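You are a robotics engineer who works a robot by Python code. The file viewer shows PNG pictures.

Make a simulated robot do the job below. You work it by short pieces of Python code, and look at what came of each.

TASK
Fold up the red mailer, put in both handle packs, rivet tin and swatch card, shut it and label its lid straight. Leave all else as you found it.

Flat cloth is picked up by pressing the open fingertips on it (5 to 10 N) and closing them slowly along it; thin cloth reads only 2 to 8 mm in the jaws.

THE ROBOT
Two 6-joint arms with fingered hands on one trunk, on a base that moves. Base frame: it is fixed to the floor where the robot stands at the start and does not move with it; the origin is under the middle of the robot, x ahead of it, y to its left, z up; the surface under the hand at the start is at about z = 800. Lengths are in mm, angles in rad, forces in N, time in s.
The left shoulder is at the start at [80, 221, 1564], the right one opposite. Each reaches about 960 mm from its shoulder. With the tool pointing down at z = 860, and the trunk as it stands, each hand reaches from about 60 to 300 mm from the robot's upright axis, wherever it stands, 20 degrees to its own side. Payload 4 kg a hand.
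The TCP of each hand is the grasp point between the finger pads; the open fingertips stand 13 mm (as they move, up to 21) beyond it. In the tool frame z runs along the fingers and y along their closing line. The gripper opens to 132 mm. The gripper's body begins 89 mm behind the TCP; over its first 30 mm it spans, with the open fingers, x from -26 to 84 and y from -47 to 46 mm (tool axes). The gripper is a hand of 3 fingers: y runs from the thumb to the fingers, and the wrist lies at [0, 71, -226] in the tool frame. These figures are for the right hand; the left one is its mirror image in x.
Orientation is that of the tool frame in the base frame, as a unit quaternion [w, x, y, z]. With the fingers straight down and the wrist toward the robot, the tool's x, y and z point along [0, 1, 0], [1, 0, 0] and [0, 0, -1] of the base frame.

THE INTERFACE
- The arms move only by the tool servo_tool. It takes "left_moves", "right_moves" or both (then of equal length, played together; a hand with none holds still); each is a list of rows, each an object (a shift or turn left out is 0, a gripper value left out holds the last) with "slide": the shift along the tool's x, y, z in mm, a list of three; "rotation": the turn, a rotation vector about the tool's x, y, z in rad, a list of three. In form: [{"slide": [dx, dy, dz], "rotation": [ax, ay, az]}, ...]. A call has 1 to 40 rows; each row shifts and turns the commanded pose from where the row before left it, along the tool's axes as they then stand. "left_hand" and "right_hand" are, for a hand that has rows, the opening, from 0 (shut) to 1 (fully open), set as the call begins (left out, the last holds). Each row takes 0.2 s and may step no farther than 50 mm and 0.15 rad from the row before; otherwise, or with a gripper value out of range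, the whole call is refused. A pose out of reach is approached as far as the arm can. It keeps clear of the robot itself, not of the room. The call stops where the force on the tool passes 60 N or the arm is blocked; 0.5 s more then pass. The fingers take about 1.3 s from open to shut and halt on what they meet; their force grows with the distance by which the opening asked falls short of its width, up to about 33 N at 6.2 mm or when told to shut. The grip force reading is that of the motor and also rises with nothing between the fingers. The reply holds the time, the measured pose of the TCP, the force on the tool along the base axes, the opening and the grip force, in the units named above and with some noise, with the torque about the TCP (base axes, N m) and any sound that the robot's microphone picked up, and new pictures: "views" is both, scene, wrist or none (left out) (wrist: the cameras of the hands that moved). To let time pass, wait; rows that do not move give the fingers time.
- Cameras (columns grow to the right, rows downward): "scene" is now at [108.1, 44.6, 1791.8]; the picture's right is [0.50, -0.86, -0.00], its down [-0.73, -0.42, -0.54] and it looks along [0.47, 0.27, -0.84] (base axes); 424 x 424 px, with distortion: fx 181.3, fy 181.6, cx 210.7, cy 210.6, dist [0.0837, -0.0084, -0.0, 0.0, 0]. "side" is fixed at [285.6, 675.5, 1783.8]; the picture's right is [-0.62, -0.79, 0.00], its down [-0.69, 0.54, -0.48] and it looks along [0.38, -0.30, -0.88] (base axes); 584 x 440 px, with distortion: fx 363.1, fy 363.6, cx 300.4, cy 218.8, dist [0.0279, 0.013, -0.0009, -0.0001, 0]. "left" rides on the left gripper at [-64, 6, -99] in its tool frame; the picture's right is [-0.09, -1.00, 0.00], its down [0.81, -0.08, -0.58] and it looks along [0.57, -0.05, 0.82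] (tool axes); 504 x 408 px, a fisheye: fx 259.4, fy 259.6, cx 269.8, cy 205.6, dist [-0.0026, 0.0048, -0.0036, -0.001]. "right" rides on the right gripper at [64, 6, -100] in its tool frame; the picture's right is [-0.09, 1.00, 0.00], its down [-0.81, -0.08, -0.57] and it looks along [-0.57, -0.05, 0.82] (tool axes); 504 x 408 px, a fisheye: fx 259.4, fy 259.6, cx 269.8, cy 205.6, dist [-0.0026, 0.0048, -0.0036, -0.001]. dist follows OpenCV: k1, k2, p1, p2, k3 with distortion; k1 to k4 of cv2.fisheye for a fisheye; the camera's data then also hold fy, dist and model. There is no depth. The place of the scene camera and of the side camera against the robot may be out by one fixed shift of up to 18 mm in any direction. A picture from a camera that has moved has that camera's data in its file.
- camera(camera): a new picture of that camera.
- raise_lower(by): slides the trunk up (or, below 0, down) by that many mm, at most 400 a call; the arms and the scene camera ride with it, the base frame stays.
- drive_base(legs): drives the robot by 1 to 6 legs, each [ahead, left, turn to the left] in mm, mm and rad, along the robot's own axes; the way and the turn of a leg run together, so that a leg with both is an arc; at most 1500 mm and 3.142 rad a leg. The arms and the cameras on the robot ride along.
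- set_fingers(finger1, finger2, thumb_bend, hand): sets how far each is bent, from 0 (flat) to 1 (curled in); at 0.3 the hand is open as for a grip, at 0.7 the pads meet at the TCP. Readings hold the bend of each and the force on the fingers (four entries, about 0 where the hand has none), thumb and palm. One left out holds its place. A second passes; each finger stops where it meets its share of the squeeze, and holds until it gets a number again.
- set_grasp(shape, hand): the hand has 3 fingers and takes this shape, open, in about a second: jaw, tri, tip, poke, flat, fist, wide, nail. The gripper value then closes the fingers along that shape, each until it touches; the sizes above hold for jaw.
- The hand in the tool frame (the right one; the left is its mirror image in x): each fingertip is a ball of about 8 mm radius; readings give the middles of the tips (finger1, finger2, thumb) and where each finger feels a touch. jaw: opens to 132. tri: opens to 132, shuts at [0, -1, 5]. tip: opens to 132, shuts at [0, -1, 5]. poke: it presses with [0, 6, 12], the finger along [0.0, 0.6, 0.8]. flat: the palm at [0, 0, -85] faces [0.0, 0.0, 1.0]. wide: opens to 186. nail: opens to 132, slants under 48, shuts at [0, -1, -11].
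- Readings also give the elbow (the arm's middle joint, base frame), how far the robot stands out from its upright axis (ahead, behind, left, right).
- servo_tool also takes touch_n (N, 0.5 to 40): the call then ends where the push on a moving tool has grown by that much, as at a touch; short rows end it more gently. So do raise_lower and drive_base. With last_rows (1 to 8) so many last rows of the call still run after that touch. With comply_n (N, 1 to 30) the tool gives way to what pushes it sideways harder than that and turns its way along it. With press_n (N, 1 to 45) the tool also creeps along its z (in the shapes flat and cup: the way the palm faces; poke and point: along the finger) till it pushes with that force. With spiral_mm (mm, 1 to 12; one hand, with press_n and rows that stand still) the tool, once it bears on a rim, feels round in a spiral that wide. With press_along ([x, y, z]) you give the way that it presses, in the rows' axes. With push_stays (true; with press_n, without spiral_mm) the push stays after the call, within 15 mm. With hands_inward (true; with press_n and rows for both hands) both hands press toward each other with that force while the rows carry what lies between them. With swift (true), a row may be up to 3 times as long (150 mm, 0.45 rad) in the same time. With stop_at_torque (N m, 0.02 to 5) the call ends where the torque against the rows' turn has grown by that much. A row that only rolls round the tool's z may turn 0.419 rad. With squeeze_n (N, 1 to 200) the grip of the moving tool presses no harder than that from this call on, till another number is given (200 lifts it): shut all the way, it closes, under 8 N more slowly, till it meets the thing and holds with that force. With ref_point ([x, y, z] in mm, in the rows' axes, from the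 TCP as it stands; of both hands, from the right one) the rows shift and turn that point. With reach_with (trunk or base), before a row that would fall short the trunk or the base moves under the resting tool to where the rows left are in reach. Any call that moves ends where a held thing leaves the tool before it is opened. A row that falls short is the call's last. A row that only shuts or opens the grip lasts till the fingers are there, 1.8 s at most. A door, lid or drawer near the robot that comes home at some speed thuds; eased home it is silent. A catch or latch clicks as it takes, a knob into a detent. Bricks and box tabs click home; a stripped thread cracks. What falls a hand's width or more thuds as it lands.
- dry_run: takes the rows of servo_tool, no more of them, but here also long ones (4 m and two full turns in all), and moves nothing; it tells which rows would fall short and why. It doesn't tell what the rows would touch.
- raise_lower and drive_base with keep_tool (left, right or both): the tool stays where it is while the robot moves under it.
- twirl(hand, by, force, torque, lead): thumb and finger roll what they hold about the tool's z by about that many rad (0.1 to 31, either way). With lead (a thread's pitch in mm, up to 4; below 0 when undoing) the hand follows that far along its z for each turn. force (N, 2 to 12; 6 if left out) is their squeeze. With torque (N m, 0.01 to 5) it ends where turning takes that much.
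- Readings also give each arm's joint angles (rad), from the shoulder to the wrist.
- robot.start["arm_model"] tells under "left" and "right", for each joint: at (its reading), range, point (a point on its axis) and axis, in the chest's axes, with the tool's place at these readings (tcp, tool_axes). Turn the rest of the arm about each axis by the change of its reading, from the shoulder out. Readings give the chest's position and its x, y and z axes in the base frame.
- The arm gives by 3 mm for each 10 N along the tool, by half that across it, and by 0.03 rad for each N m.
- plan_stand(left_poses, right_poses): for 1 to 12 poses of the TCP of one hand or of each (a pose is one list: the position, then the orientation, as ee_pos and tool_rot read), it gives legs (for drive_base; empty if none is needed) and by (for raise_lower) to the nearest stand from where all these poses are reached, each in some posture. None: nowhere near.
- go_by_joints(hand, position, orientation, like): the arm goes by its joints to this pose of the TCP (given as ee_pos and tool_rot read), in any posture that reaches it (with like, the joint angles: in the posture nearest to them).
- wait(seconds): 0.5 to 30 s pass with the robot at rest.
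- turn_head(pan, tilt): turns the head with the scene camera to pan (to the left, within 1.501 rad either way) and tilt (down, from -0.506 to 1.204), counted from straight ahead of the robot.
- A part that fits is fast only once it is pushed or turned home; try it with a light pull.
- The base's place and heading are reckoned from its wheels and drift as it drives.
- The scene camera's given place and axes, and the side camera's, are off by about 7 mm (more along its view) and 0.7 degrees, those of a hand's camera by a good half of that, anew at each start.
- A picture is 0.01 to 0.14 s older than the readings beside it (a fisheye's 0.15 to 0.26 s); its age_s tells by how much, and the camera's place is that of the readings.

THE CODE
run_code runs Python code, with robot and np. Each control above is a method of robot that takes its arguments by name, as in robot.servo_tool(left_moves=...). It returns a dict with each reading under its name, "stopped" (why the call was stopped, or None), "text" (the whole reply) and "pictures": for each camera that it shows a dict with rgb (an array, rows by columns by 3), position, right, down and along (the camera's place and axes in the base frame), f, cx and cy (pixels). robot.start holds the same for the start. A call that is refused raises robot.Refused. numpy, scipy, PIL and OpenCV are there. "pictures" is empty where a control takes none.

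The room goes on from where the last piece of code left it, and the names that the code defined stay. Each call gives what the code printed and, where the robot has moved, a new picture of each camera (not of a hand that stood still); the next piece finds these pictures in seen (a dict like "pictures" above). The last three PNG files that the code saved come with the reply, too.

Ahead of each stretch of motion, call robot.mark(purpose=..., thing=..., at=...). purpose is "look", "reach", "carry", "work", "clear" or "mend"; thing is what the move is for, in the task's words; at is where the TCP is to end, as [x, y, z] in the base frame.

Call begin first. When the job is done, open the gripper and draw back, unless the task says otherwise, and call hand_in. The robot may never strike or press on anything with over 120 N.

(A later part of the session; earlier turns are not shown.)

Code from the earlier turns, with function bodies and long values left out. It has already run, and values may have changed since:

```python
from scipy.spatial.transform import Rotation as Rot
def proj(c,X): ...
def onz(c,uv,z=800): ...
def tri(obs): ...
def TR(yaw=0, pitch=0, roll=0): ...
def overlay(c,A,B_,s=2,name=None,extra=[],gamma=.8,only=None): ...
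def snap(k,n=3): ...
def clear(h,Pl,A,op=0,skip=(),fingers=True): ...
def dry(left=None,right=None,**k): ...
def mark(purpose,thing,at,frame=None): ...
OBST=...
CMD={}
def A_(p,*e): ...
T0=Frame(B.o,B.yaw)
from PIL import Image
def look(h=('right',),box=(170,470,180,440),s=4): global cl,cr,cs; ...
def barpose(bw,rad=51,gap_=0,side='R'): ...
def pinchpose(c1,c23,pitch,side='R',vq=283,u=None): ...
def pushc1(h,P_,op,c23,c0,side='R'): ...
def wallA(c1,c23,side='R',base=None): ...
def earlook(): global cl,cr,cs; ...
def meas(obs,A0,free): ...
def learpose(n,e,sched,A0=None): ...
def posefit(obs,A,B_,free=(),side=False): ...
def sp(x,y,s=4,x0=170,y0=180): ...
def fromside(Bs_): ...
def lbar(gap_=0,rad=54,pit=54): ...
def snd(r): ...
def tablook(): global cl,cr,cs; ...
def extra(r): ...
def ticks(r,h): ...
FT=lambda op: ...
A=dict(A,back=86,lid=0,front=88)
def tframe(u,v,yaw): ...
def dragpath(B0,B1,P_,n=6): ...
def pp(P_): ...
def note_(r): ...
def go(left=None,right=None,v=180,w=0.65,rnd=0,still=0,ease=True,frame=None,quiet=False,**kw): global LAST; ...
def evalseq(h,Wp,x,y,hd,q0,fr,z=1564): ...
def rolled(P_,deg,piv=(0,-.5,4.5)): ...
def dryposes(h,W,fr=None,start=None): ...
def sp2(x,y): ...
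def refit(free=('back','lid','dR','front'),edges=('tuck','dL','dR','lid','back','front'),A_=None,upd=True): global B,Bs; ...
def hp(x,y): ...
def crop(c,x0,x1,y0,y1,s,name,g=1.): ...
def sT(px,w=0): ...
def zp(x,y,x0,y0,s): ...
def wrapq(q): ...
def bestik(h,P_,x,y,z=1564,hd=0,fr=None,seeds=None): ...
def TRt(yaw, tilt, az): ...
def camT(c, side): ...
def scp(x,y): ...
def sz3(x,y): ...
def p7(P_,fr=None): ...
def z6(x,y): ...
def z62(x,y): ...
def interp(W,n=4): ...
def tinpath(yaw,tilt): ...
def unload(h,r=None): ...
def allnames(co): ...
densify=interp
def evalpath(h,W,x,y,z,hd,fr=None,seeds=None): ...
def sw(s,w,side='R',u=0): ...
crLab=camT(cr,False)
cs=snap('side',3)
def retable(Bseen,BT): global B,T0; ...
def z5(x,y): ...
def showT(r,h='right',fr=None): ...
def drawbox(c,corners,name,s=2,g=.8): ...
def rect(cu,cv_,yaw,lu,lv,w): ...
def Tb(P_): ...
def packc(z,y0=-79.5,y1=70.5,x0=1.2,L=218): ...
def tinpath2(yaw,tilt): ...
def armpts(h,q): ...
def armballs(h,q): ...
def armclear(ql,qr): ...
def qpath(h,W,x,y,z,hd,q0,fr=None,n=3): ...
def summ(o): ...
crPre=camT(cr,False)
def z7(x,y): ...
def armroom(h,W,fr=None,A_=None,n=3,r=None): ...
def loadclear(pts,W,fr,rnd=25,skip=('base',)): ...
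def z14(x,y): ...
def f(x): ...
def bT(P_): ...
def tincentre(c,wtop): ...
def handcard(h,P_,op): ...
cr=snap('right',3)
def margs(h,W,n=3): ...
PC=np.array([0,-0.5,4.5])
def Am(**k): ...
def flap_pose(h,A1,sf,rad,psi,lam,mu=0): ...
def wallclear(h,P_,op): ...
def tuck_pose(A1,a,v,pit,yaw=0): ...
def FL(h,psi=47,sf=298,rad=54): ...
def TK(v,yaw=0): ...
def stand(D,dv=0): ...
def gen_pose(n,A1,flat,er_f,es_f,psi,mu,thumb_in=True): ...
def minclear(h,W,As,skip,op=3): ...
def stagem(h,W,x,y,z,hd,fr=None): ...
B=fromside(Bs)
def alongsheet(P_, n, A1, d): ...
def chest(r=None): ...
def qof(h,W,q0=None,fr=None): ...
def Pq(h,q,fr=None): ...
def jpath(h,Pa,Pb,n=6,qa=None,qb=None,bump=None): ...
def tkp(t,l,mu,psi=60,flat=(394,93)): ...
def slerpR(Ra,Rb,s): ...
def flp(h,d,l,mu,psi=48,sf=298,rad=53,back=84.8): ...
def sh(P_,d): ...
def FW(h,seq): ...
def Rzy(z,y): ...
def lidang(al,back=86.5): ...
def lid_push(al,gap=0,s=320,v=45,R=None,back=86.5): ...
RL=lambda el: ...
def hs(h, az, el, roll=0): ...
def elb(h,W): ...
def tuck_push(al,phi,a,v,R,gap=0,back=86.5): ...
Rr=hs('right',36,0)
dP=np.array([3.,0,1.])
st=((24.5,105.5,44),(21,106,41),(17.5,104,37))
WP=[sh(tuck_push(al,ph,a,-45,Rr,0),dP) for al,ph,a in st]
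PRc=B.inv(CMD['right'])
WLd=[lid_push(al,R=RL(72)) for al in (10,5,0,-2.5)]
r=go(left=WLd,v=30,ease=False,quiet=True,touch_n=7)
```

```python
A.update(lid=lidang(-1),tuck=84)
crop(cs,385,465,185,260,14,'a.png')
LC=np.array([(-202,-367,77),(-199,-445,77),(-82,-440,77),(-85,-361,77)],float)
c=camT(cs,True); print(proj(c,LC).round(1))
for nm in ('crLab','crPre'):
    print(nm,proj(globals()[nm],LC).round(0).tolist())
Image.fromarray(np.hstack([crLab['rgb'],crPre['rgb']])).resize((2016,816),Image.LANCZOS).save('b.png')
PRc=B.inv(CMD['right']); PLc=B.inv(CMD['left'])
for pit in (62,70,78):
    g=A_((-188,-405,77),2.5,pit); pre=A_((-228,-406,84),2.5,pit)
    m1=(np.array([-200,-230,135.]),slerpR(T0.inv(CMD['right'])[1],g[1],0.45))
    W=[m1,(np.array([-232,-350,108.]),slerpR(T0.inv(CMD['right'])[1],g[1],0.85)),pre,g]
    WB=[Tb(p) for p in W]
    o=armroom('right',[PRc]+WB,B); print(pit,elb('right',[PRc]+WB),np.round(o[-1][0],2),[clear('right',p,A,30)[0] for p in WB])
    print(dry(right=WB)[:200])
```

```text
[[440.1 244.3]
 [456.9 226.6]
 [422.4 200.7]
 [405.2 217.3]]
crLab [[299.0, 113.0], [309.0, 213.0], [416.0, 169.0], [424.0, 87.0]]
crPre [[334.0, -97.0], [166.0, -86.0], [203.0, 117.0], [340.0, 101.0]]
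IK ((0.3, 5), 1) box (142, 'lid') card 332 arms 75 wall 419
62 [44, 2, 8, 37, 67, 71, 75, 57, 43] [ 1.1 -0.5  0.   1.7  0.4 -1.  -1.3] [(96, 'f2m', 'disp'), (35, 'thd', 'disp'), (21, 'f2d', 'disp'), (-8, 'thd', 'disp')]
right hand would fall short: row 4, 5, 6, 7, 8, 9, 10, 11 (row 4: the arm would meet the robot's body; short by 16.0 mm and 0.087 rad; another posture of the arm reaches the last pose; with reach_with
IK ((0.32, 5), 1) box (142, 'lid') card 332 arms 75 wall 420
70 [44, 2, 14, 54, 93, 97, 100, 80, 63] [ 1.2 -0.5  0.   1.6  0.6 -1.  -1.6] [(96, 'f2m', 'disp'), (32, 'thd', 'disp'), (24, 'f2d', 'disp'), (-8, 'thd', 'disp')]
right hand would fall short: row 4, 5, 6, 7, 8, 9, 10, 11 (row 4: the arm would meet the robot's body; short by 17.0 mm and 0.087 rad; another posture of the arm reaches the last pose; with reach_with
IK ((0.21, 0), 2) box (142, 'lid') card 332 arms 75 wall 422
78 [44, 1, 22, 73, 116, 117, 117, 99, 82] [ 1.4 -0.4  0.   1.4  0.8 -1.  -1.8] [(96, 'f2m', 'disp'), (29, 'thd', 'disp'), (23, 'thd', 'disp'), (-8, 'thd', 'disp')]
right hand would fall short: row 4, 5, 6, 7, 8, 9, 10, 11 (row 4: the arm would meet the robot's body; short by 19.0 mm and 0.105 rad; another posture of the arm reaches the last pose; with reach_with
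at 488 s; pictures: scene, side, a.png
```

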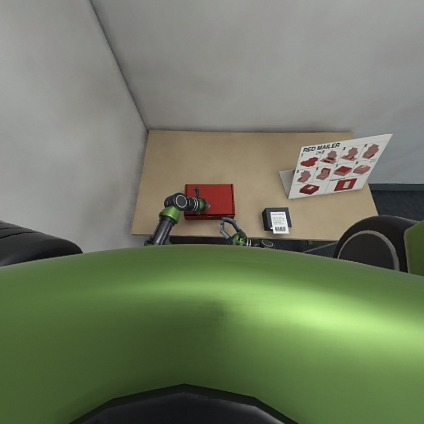

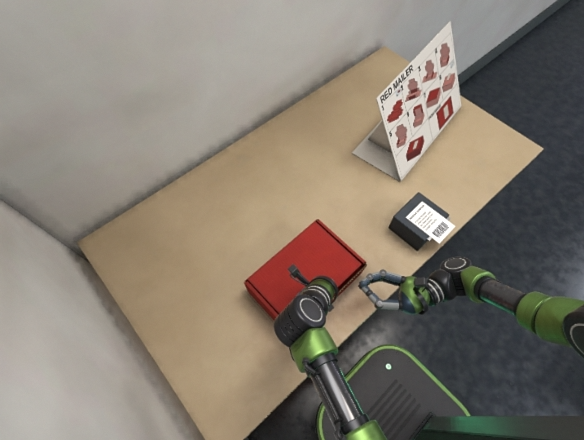

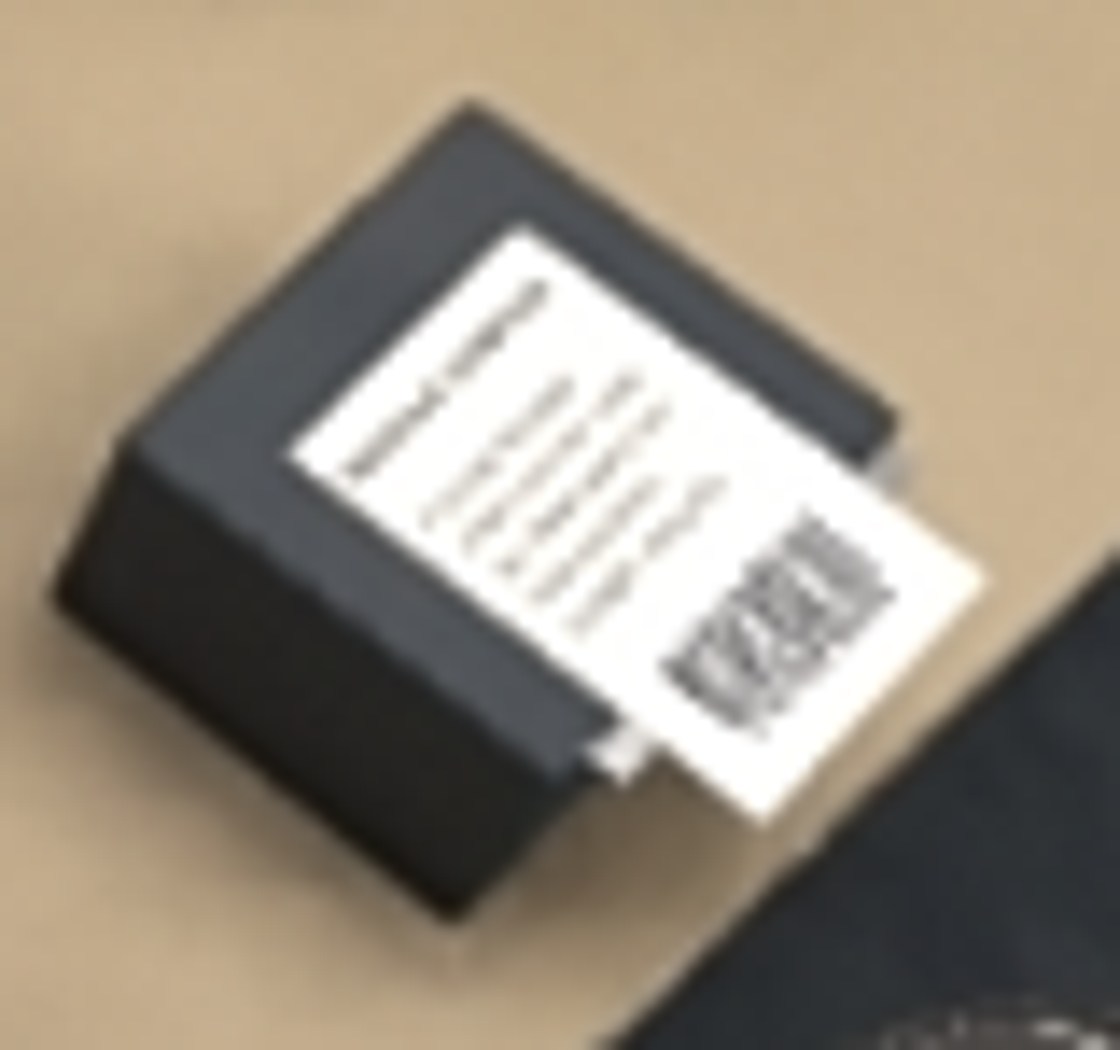

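View /tmp/b.png

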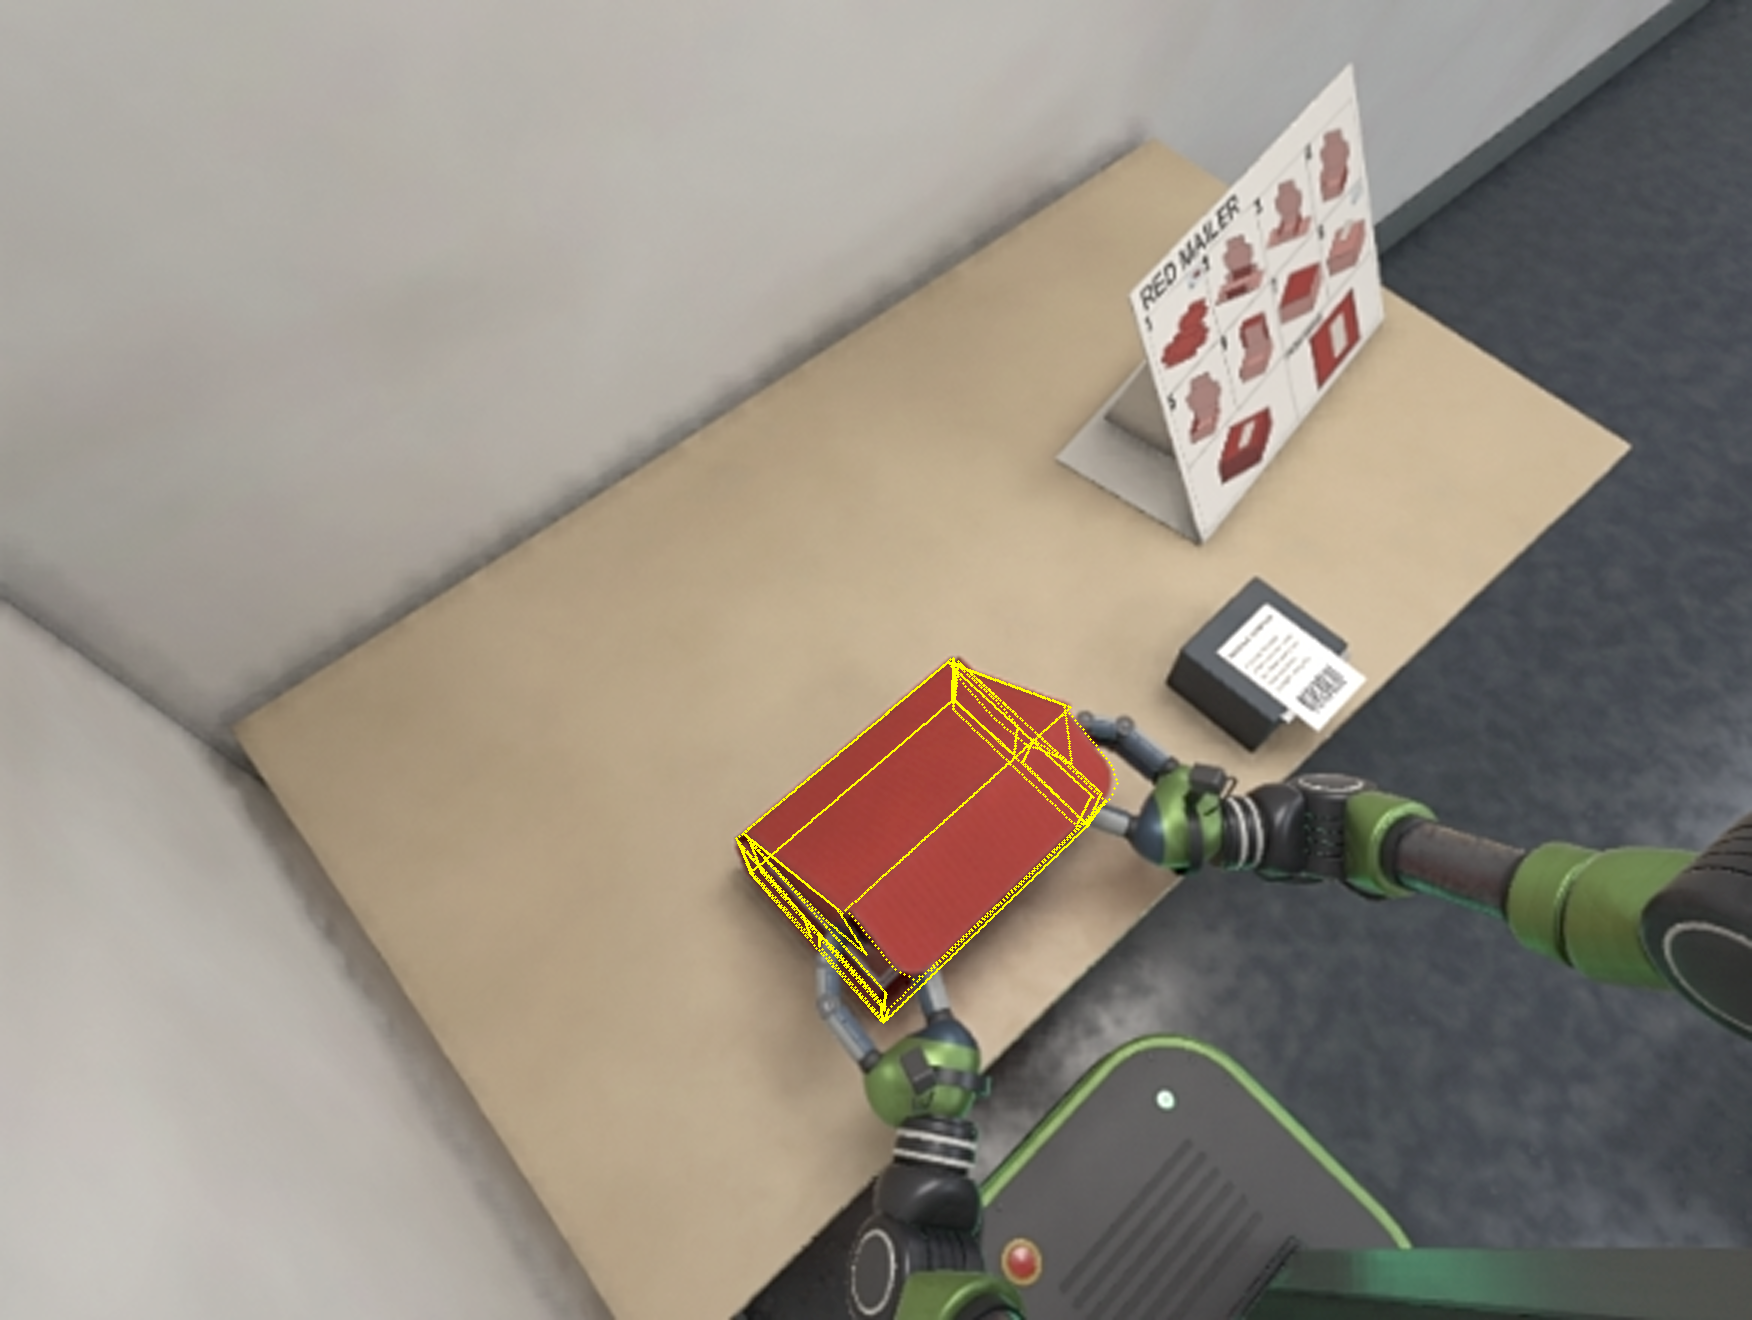

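```python
crop(crLab,270,470,50,290,5,'a.png',0.8)
c=camT(cs,True)
for nm,p,z in (('lab nl',(763,826),77),('lab nr',(988,577),77),('lab fr',(522,226),77),('lab fl',(285,456),77),('disp nl',(556,782),76),('disp nr',(902,412),76),('disp fr',(470,100),76),('disp fl',(130,435),76),('bar',(622,786),73),('foot',(452,925),0)):
    print(nm,onz(c,zp(p[0],p[1],385,185,14),z).round(1))
```

```text
lab nl [-198.6 -366.8   77. ]
lab nr [-194.2 -443.4   77. ]
lab fr [ -80.9 -438.8   77. ]
lab fl [ -84.  -360.8   77. ]
disp nl [-166.1 -345.    76. ]
disp nr [-159.7 -462.    76. ]
disp fr [ -53.7 -455.7   76. ]
disp fl [ -59.9 -341.8   76. ]
bar [-174.9 -355.7   73. ]
foot [-165.2 -348.5    0. ]
at 488 s; pictures: a.png
```

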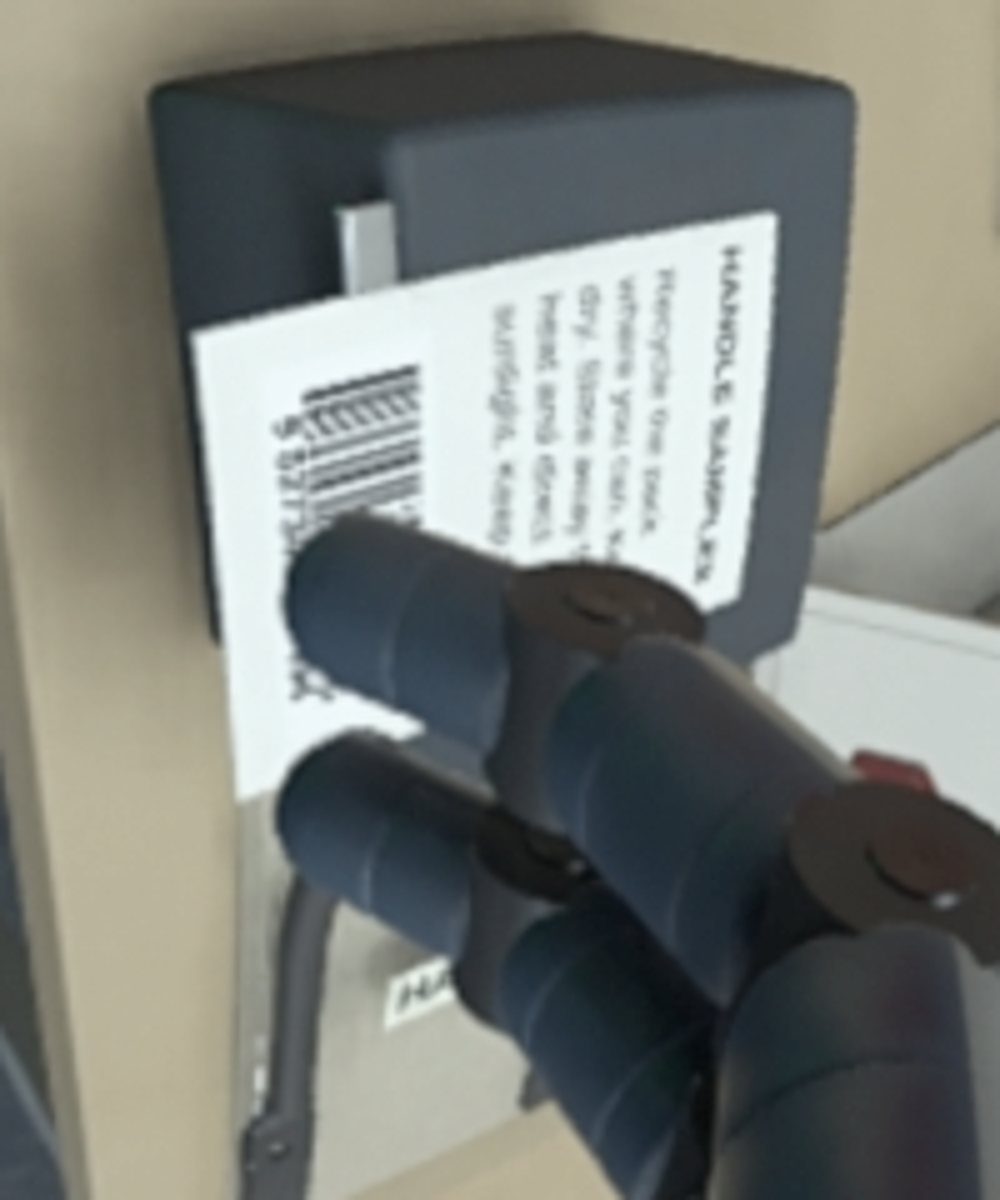

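```python
OBST[0]=('disp',(-176,-467,0),(-52,-340,77)); OBST.append(('label',(-201,-446,75),(-80,-359,78)))
pit=70
gLab=A_((-189,-405,78),2.6,pit); preLab=A_((-232,-407,84),2.6,pit)
R0=T0.inv(CMD['right'])[1]; print(T0.inv(CMD['right'])[0])
for v1,u1,w1,s1 in ((-240,-170,135,0.2),(-260,-165,150,0.3),(-270,-175,140,0.25)):
    W=[(np.array([u1,v1,w1],float),slerpR(R0,gLab[1],s1)),(np.array([-225,-360,118.]),slerpR(R0,gLab[1],0.7)),preLab]
    WB=[Tb(p) for p in W]
    o=armroom('right',[PRc]+WB,B); print(elb('right',[PRc]+WB),min(clear('right',p,A,34)[0] for p in densify([PRc]+WB,5)[3:]))
    print(dry(right=WB+[Tb(gLab)])[:200])
```

```text
[-148.5 -113.2  116.9]
IK ((0.08, 5), 35) box (142, 'lid') card 329 arms 75 wall 445
[44, 37, 54, 65, 88, 95, 104] (25, 'f2d', 'label')
every row is in reach
right fingertips at the last pose, as now bent (base frame): [[386.0, 80.0, 881.0], [388.0, 56.0, 881.0], [384.0, 68.0, 878.0]]
IK ((0.12, 5), 28) box (142, 'lid') card 332 arms 75 wall 445
[44, 29, 46, 62, 88, 95, 104] (25, 'f2d', 'label')
every row is in reach
right fingertips at the last pose, as now bent (base frame): [[386.0, 80.0, 881.0], [388.0, 56.0, 881.0], [384.0, 67.0, 878.0]]
IK ((0.04, 5), 35) box (142, 'lid') card 330 arms 75 wall 445
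[44, 39, 63, 70, 88, 95, 104] (25, 'f2d', 'label')
every row is in reach
right fingertips at the last pose, as now bent (base frame): [[386.0, 80.0, 881.0], [388.0, 56.0, 881.0], [384.0, 67.0, 878.0]]
at 490 s; pictures: scene, side
```

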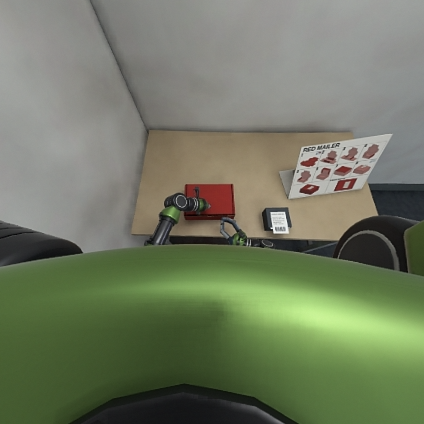

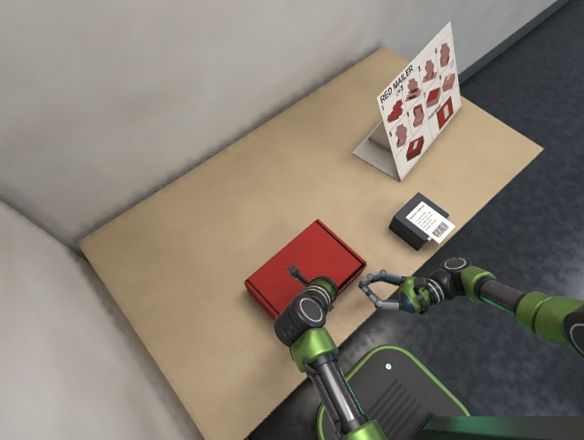

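```python
W=[(np.array([-166,-255,146.]),slerpR(R0,gLab[1],0.28)),(np.array([-225,-360,118.]),slerpR(R0,gLab[1],0.7)),preLab]
WB=[Tb(p) for p in W]
stbL=(np.array([15,95,160.]),RL(72))
WL=[(PLc[0]+[3,2,28],PLc[1]),stbL]
d=dry(left=WL,right=WB); assert 'every row' in d,d
mark('reach','label',gLab[0],T0)
r=go(left=WL,right=WB,v=170,w=0.7,rnd=25,quiet=True,right_hand=32/186); showT(r,'left',B); showT(r,'right')
look(box=(220,470,170,370),s=5)
c=camT(cr,False); crop(cr,130,400,40,330,4,'a.png',0.8); print(proj(c,LC).round(1))
```

```text
t 495.8 None left uvw [ 14.6  93.9 159.8] ypr [ 87.9  -6.4 -18.5] cmd-meas [0.4 1.1 0.2] F [1.1, -0.4, 0.3] op 0.0 gf 18.2 ff [0.0, 0.0, 0.1, 0.0, 0.0, 0.0]
   tips [[27.3, 96.5, 159.5], [4.9, 96.1, 152.0], [14.8, 92.5, 158.0]] tool [[-12.0, 3.1, 4.0], [11.6, 2.7, 4.1], [0.4, -1.2, 2.0]] touch None tq [-0.03, 0.03, 0.0]
t 495.8 None right uvw [-232.8 -407.7   84.4] ypr [ 2.2 69.7  0.9] cmd-meas [ 0.8  0.7 -0.4] F [0.0, 0.2, -0.2] op 31.6 gf 0.1 ff [0.0, 0.1, 0.1, 0.1, 0.1, 0.0]
   tips [[-219.7, -394.9, 105.3], [-218.7, -419.0, 105.0], [-238.1, -407.6, 59.2]] tool [[12.2, 24.3, 5.7], [-11.9, 24.0, 5.5], [0.2, -25.5, 3.8]] touch None tq [0.02, 0.0, 0.02]
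[[272.2  98.9]
 [283.4 227.3]
 [319.7 152.3]
 [317.5  71.5]]
at 497 s; pictures: scene, right, left, side, s.png, h.png, a.png
```

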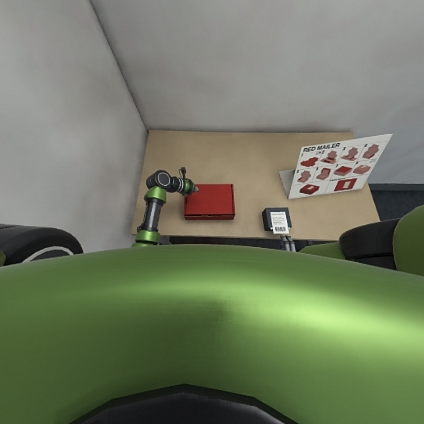

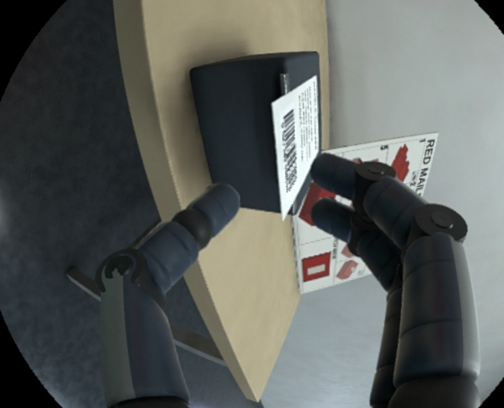

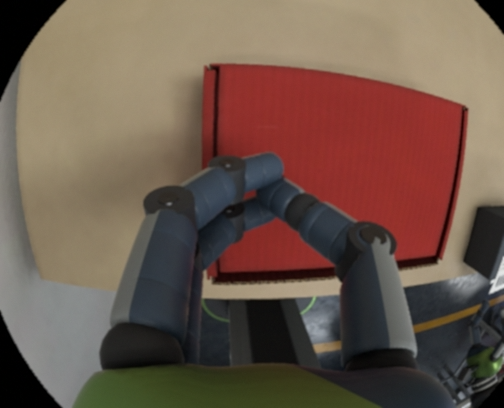

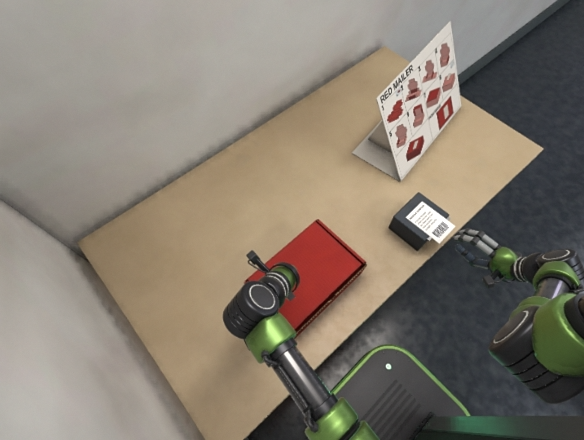

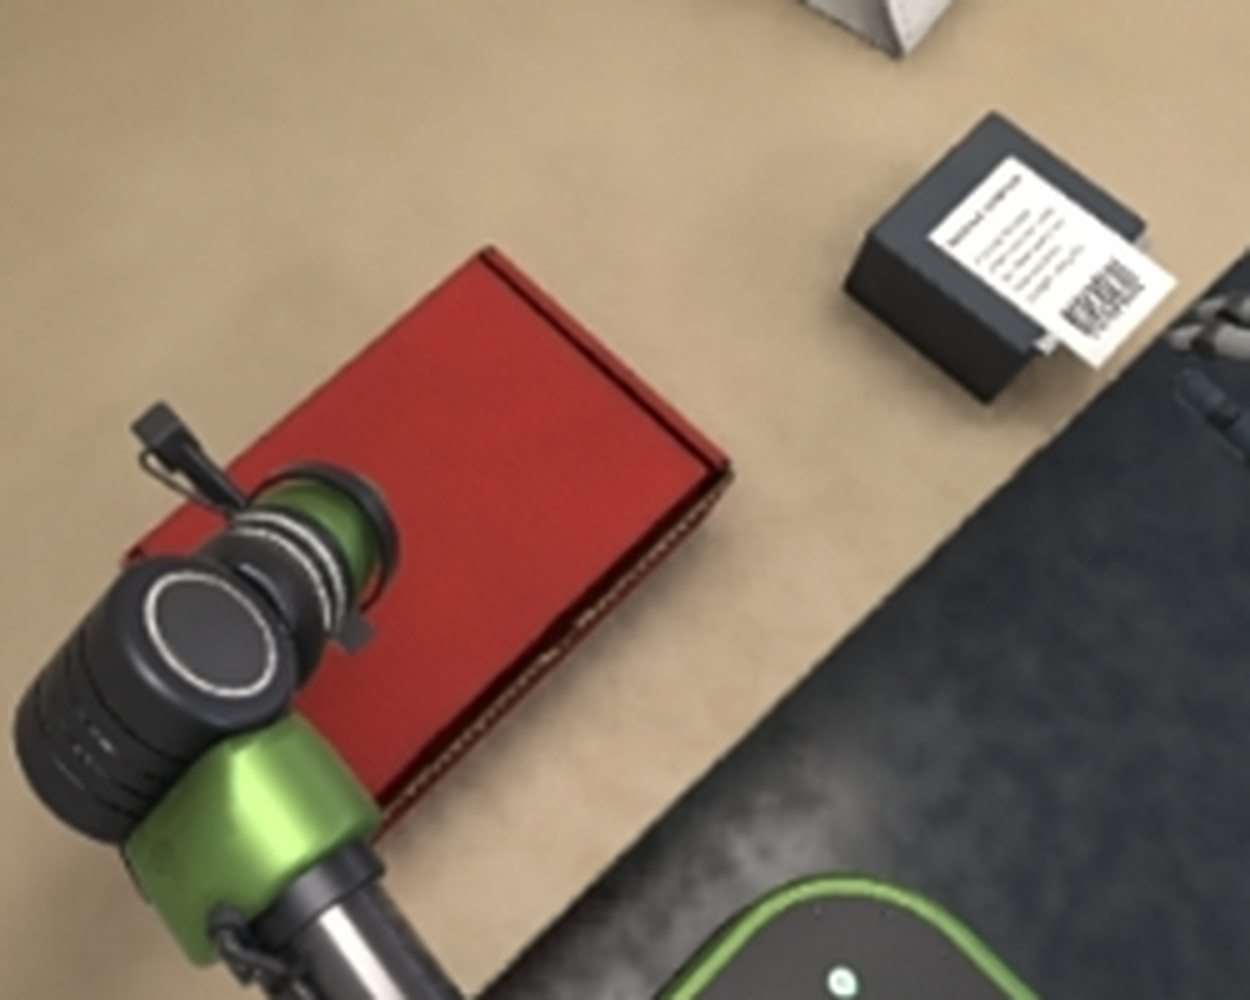

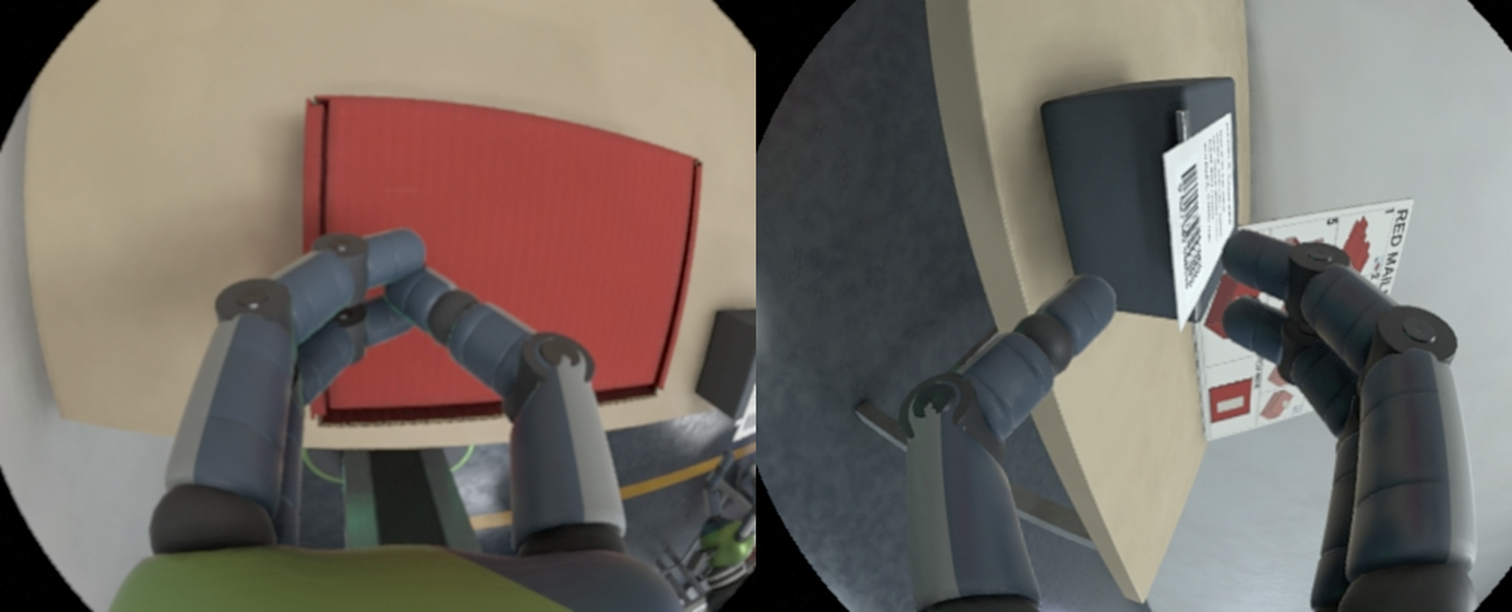

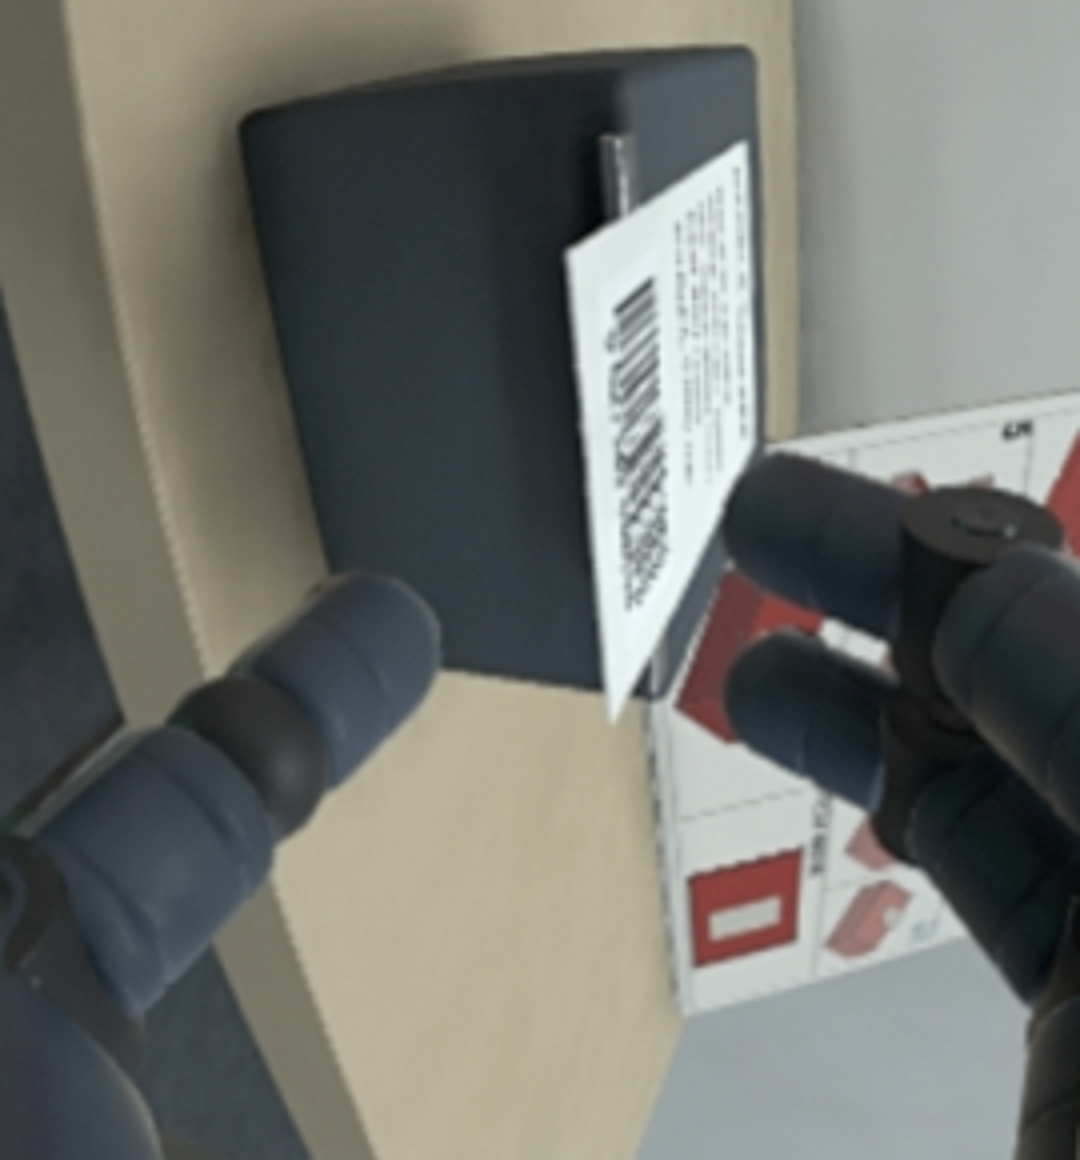

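```python
c=camT(cr,False); cS=camT(cs,True)
pr=[zp(566,250,130,40,4),zp(613,726,130,40,4),zp(747,141,130,40,4)]
ps=[zp(763,826,385,185,14),zp(988,577,385,185,14),zp(285,456,385,185,14)]
pl=[zp(192,331,270,50,5),zp(240,803,270,50,5),zp(777,211,270,50,5)]
for a,b,d_ in zip(pr,ps,pl):
    X,e=tri([(c,a),(cS,b)]); X2,e2=tri([(c,a),(crLab,d_)]); print(X.round(1),np.round(e,1),X2.round(1),np.round(e2,1))
from scipy.optimize import least_squares
def labc(x,W_=77.5,L_=114.5):
    u,v,w,yw=x; R=Rot.from_euler('z',yw,degrees=True).as_matrix()
    return np.array([[0,W_/2,0],[0,-W_/2,0],[L_,W_/2,0],[L_,-W_/2,0]])@R.T+[u,v,w]
s=least_squares(lambda x:(proj(c,labc(x)[:3])-np.array(pr)).ravel(),[-198,-405,77,2.5]); print(s.x.round(1),s.fun.round(1))
for p in ((602,135),(632,133)): print('bar',onz(c,zp(p[0],p[1],130,40,4),s.x[2]-1).round(1))
```

```text
[-198.4 -368.8   74.7] [0.5 0.5] [-194.1 -370.7   73.5] [0.7 0.7]
[-193.9 -444.5   75.1] [0.3 0.3] [-190.  -447.6   73.7] [0.4 0.4]
[ -83.4 -363.3   75. ] [1.1 1.1] [ -81.4 -365.    75.4] [0.7 0.7]
[-192.1 -408.7   73.6    2.8] [ 0.7 -0.2  0.   0.3 -1.3 -0.1]
bar [-174.6 -356.4   72.6]
bar [-160.2 -357.2   72.6]
at 497 s; pictures: none, as the robot has not moved
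```

```python
Rg=TR(2.8,83); pt=np.array([-182.0,-407.5,74.2]); gLab=(pt-Rg@PC+[0.8,0.7,-0.4],Rg); print(gLab[0])
W=[(gLab[0]+[-22,-1,2],TR(2.8,80)),gLab]
d=dry(right=W,frame=T0); assert 'every row' in d,d
r=go(right=W,frame=T0,v=70,rnd=8,quiet=True,right_hand=22/186); showT(r,'right')
crA=snap('right',2)
r=note_(robot.servo_tool(right_moves=[{}]*3,right_hand=0,squeeze_n=8)); LAST=r; showT(r,'right')
look(box=(340,470,170,290),s=8); crop(cr,130,400,40,330,4,'a.png',0.8)
```

```text
[-185.6 -407.    74.8]
t 500.5 None right uvw [-184.  -405.3   75.3] ypr [ 3.9 82.9 -0.9] cmd-meas [-1.6 -1.7 -0.5] F [-0.2, -0.8, -0.5] op 22.2 gf 0.1 ff [0.0, 0.0, 0.0, 0.0, 0.0, 0.0]
   tips [[-177.4, -393.5, 93.9], [-176.7, -416.8, 94.1], [-182.7, -405.9, 55.0]] tool [[11.4, 19.3, 4.9], [-11.9, 19.4, 4.4], [-0.6, -20.0, 3.8]] touch None tq [0.02, 0.0, 0.01]
t 502.4 None right uvw [-183.2 -407.2   74.5] ypr [ 3.4 82.8 -0.4] cmd-meas [-2.4  0.2  0.3] F [2.2, 0.1, 1.1] op 0.0 gf 7.8 ff [3.5, 3.1, 0.0, 0.0, 3.1, 0.0]
   tips [[-177.8, -395.1, 80.9], [-175.9, -419.6, 81.9], [-180.0, -406.8, 67.8]] tool [[11.8, 7.1, 5.2], [-12.7, 8.1, 5.7], [0.3, -6.3, 4.1]] touch [[12.4, 1.0, 4.5], [-12.0, 0.6, 5.4], [-0.3, 0.9, 2.2]] tq [0.02, 0.0, 0.01]
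at 503 s; pictures: scene, right, side, s.png, h.png, a.png
```

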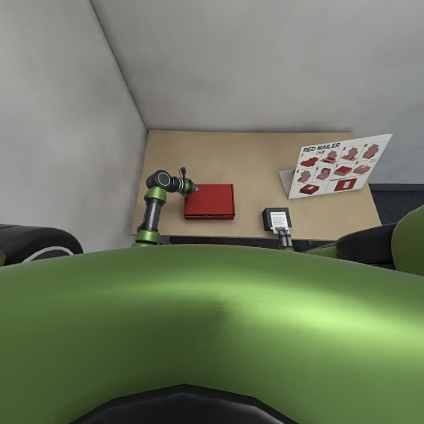

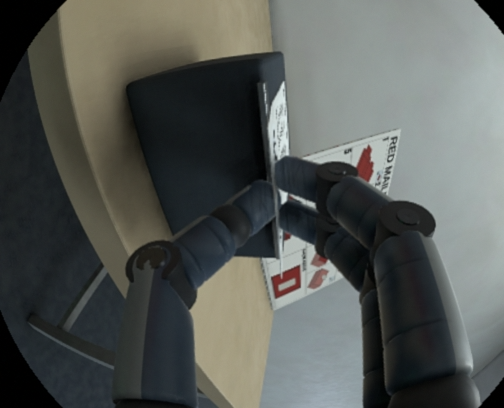

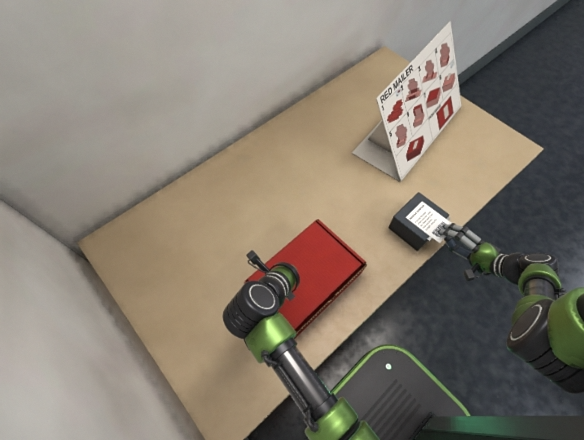

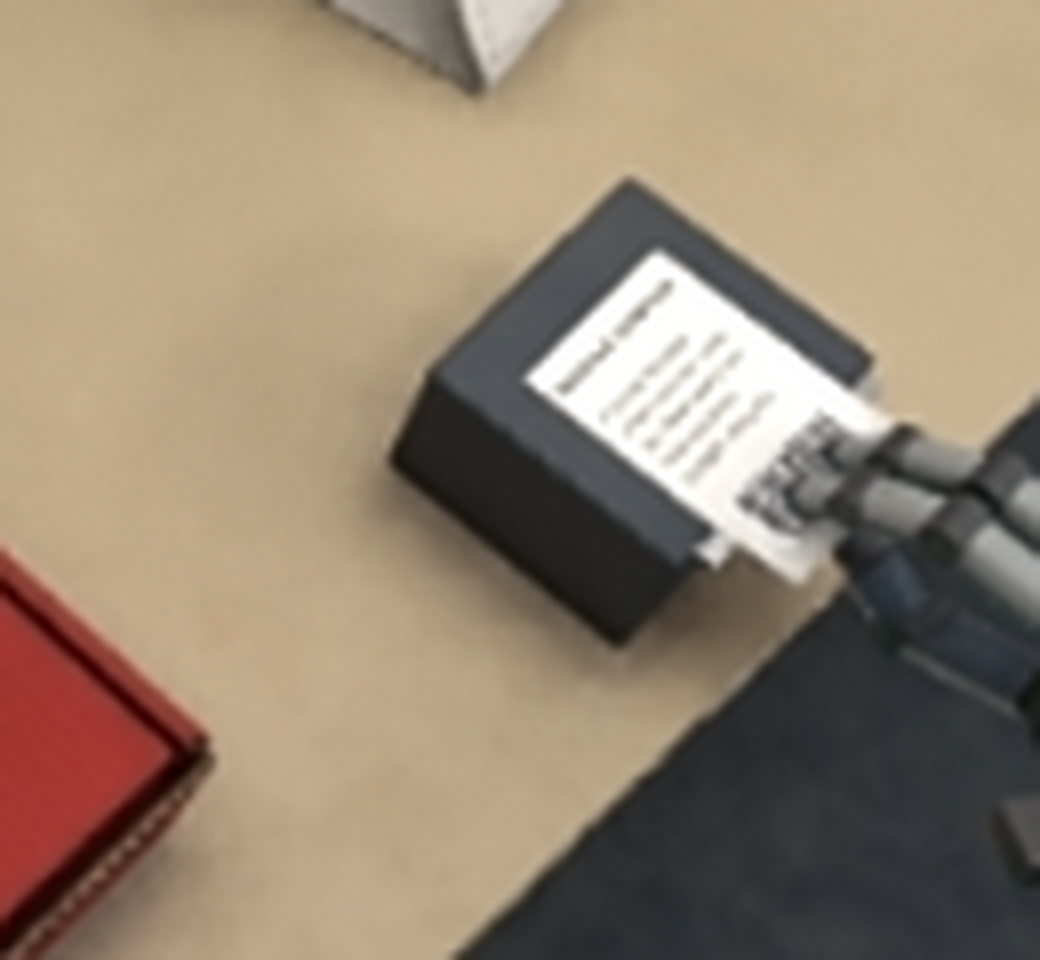

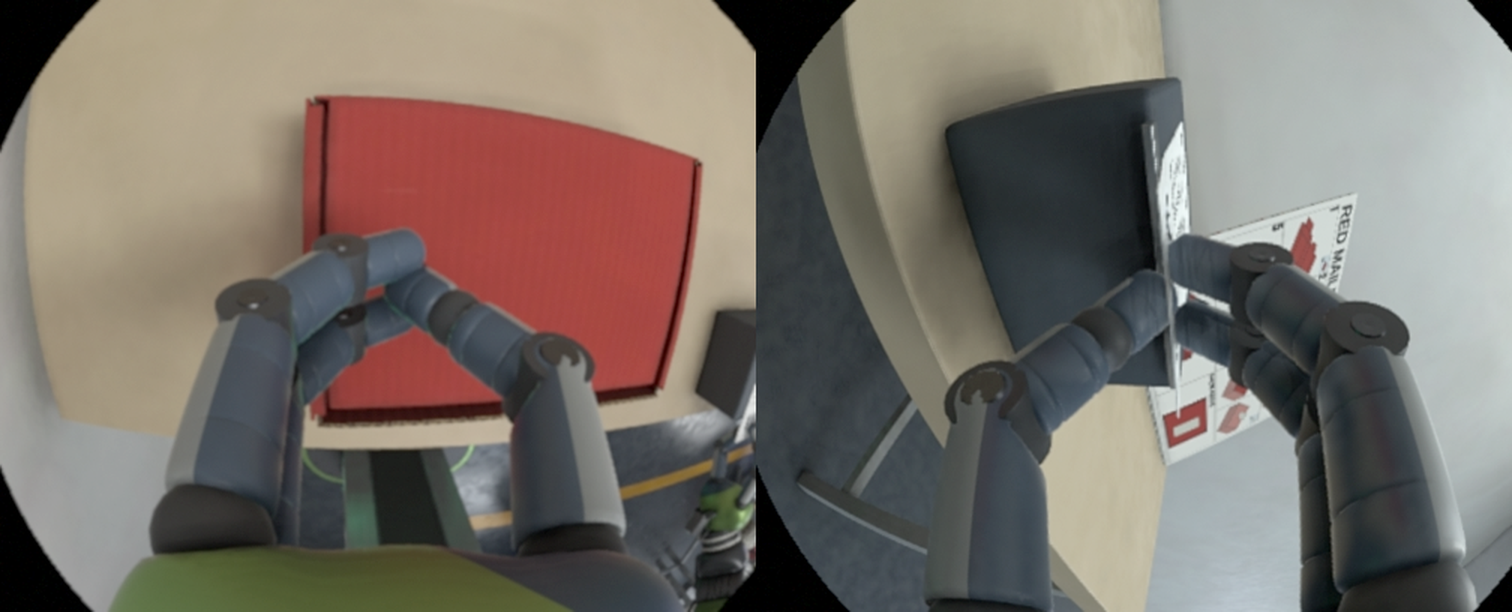

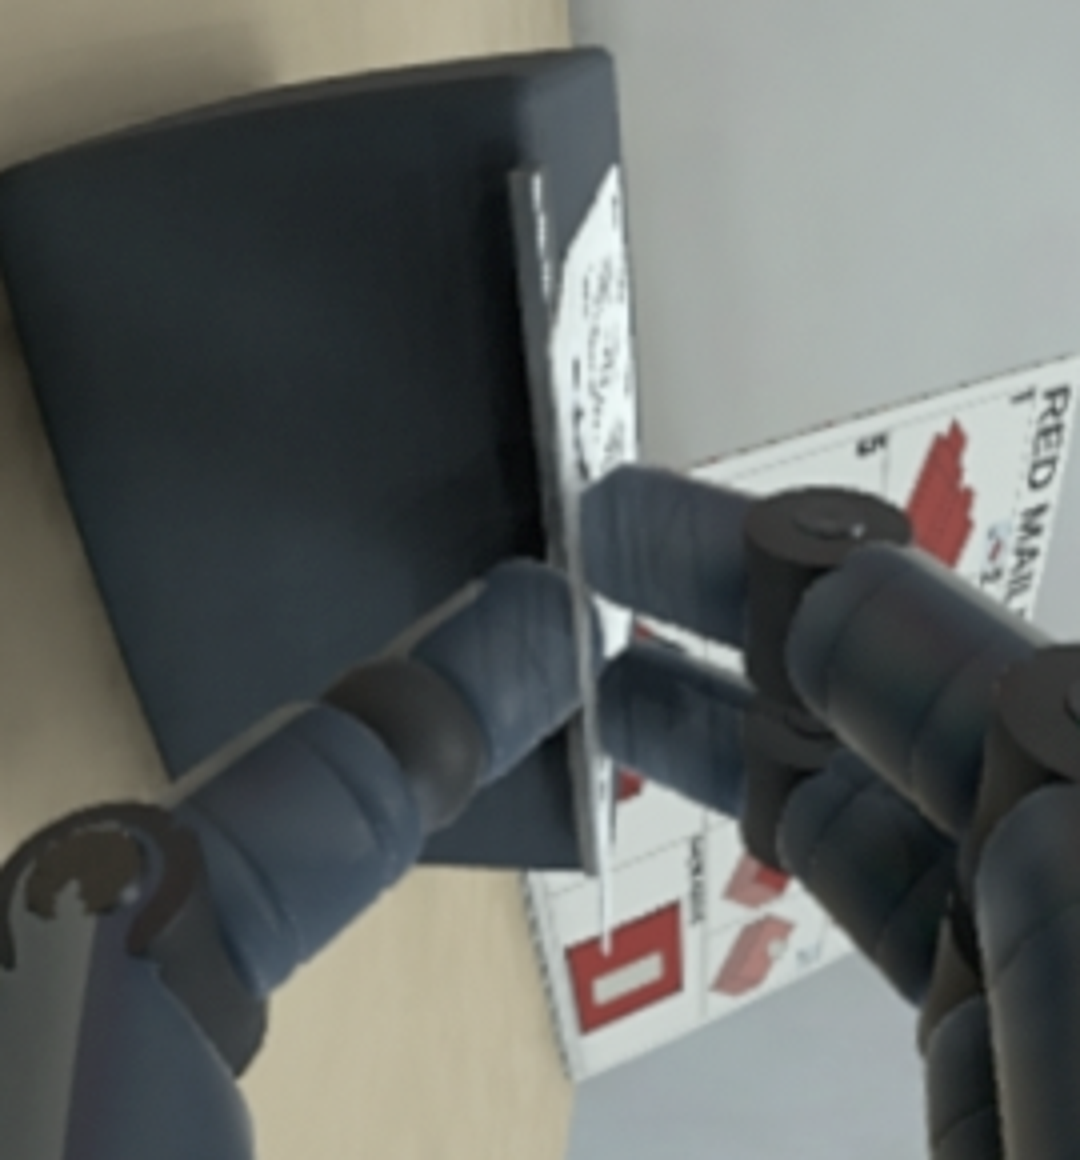

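```python
p,R=T0.inv(CMD['right'])
mark('carry','label',bT(A_((-45,0,105),0,65))[0],T0)
r=go(right=[(p+[2,0,12],TR(2.8,83)),(p+[5,0,28],TR(2.8,83))],frame=T0,v=25,quiet=True,ease=False,touch_n=5); showT(r,'right')
look(box=(340,470,170,290),s=8); crop(cr,130,400,40,330,4,'a.png',0.8)
```

```text
t 505.3 None right uvw [-180.1 -407.5  103.3] ypr [ 3.8 82.8 -0.9] cmd-meas [-0.5  0.5 -0.5] F [-0.7, -0.3, -0.1] op 0.0 gf 7.9 ff [3.3, 3.2, 0.0, 0.0, 6.4, 0.0]
   tips [[-174.7, -395.4, 109.7], [-172.8, -419.8, 110.7], [-178.9, -407.4, 97.1]] tool [[11.8, 7.1, 5.2], [-12.7, 8.1, 5.7], [0.0, -6.0, 2.0]] touch [[11.8, 0.7, 4.3], [-12.6, 0.8, 3.6], [0.4, 1.1, 3.9]] tq [-0.01, 0.04, -0.02]
at 506 s; pictures: scene, right, side, s.png, h.png, a.png
```

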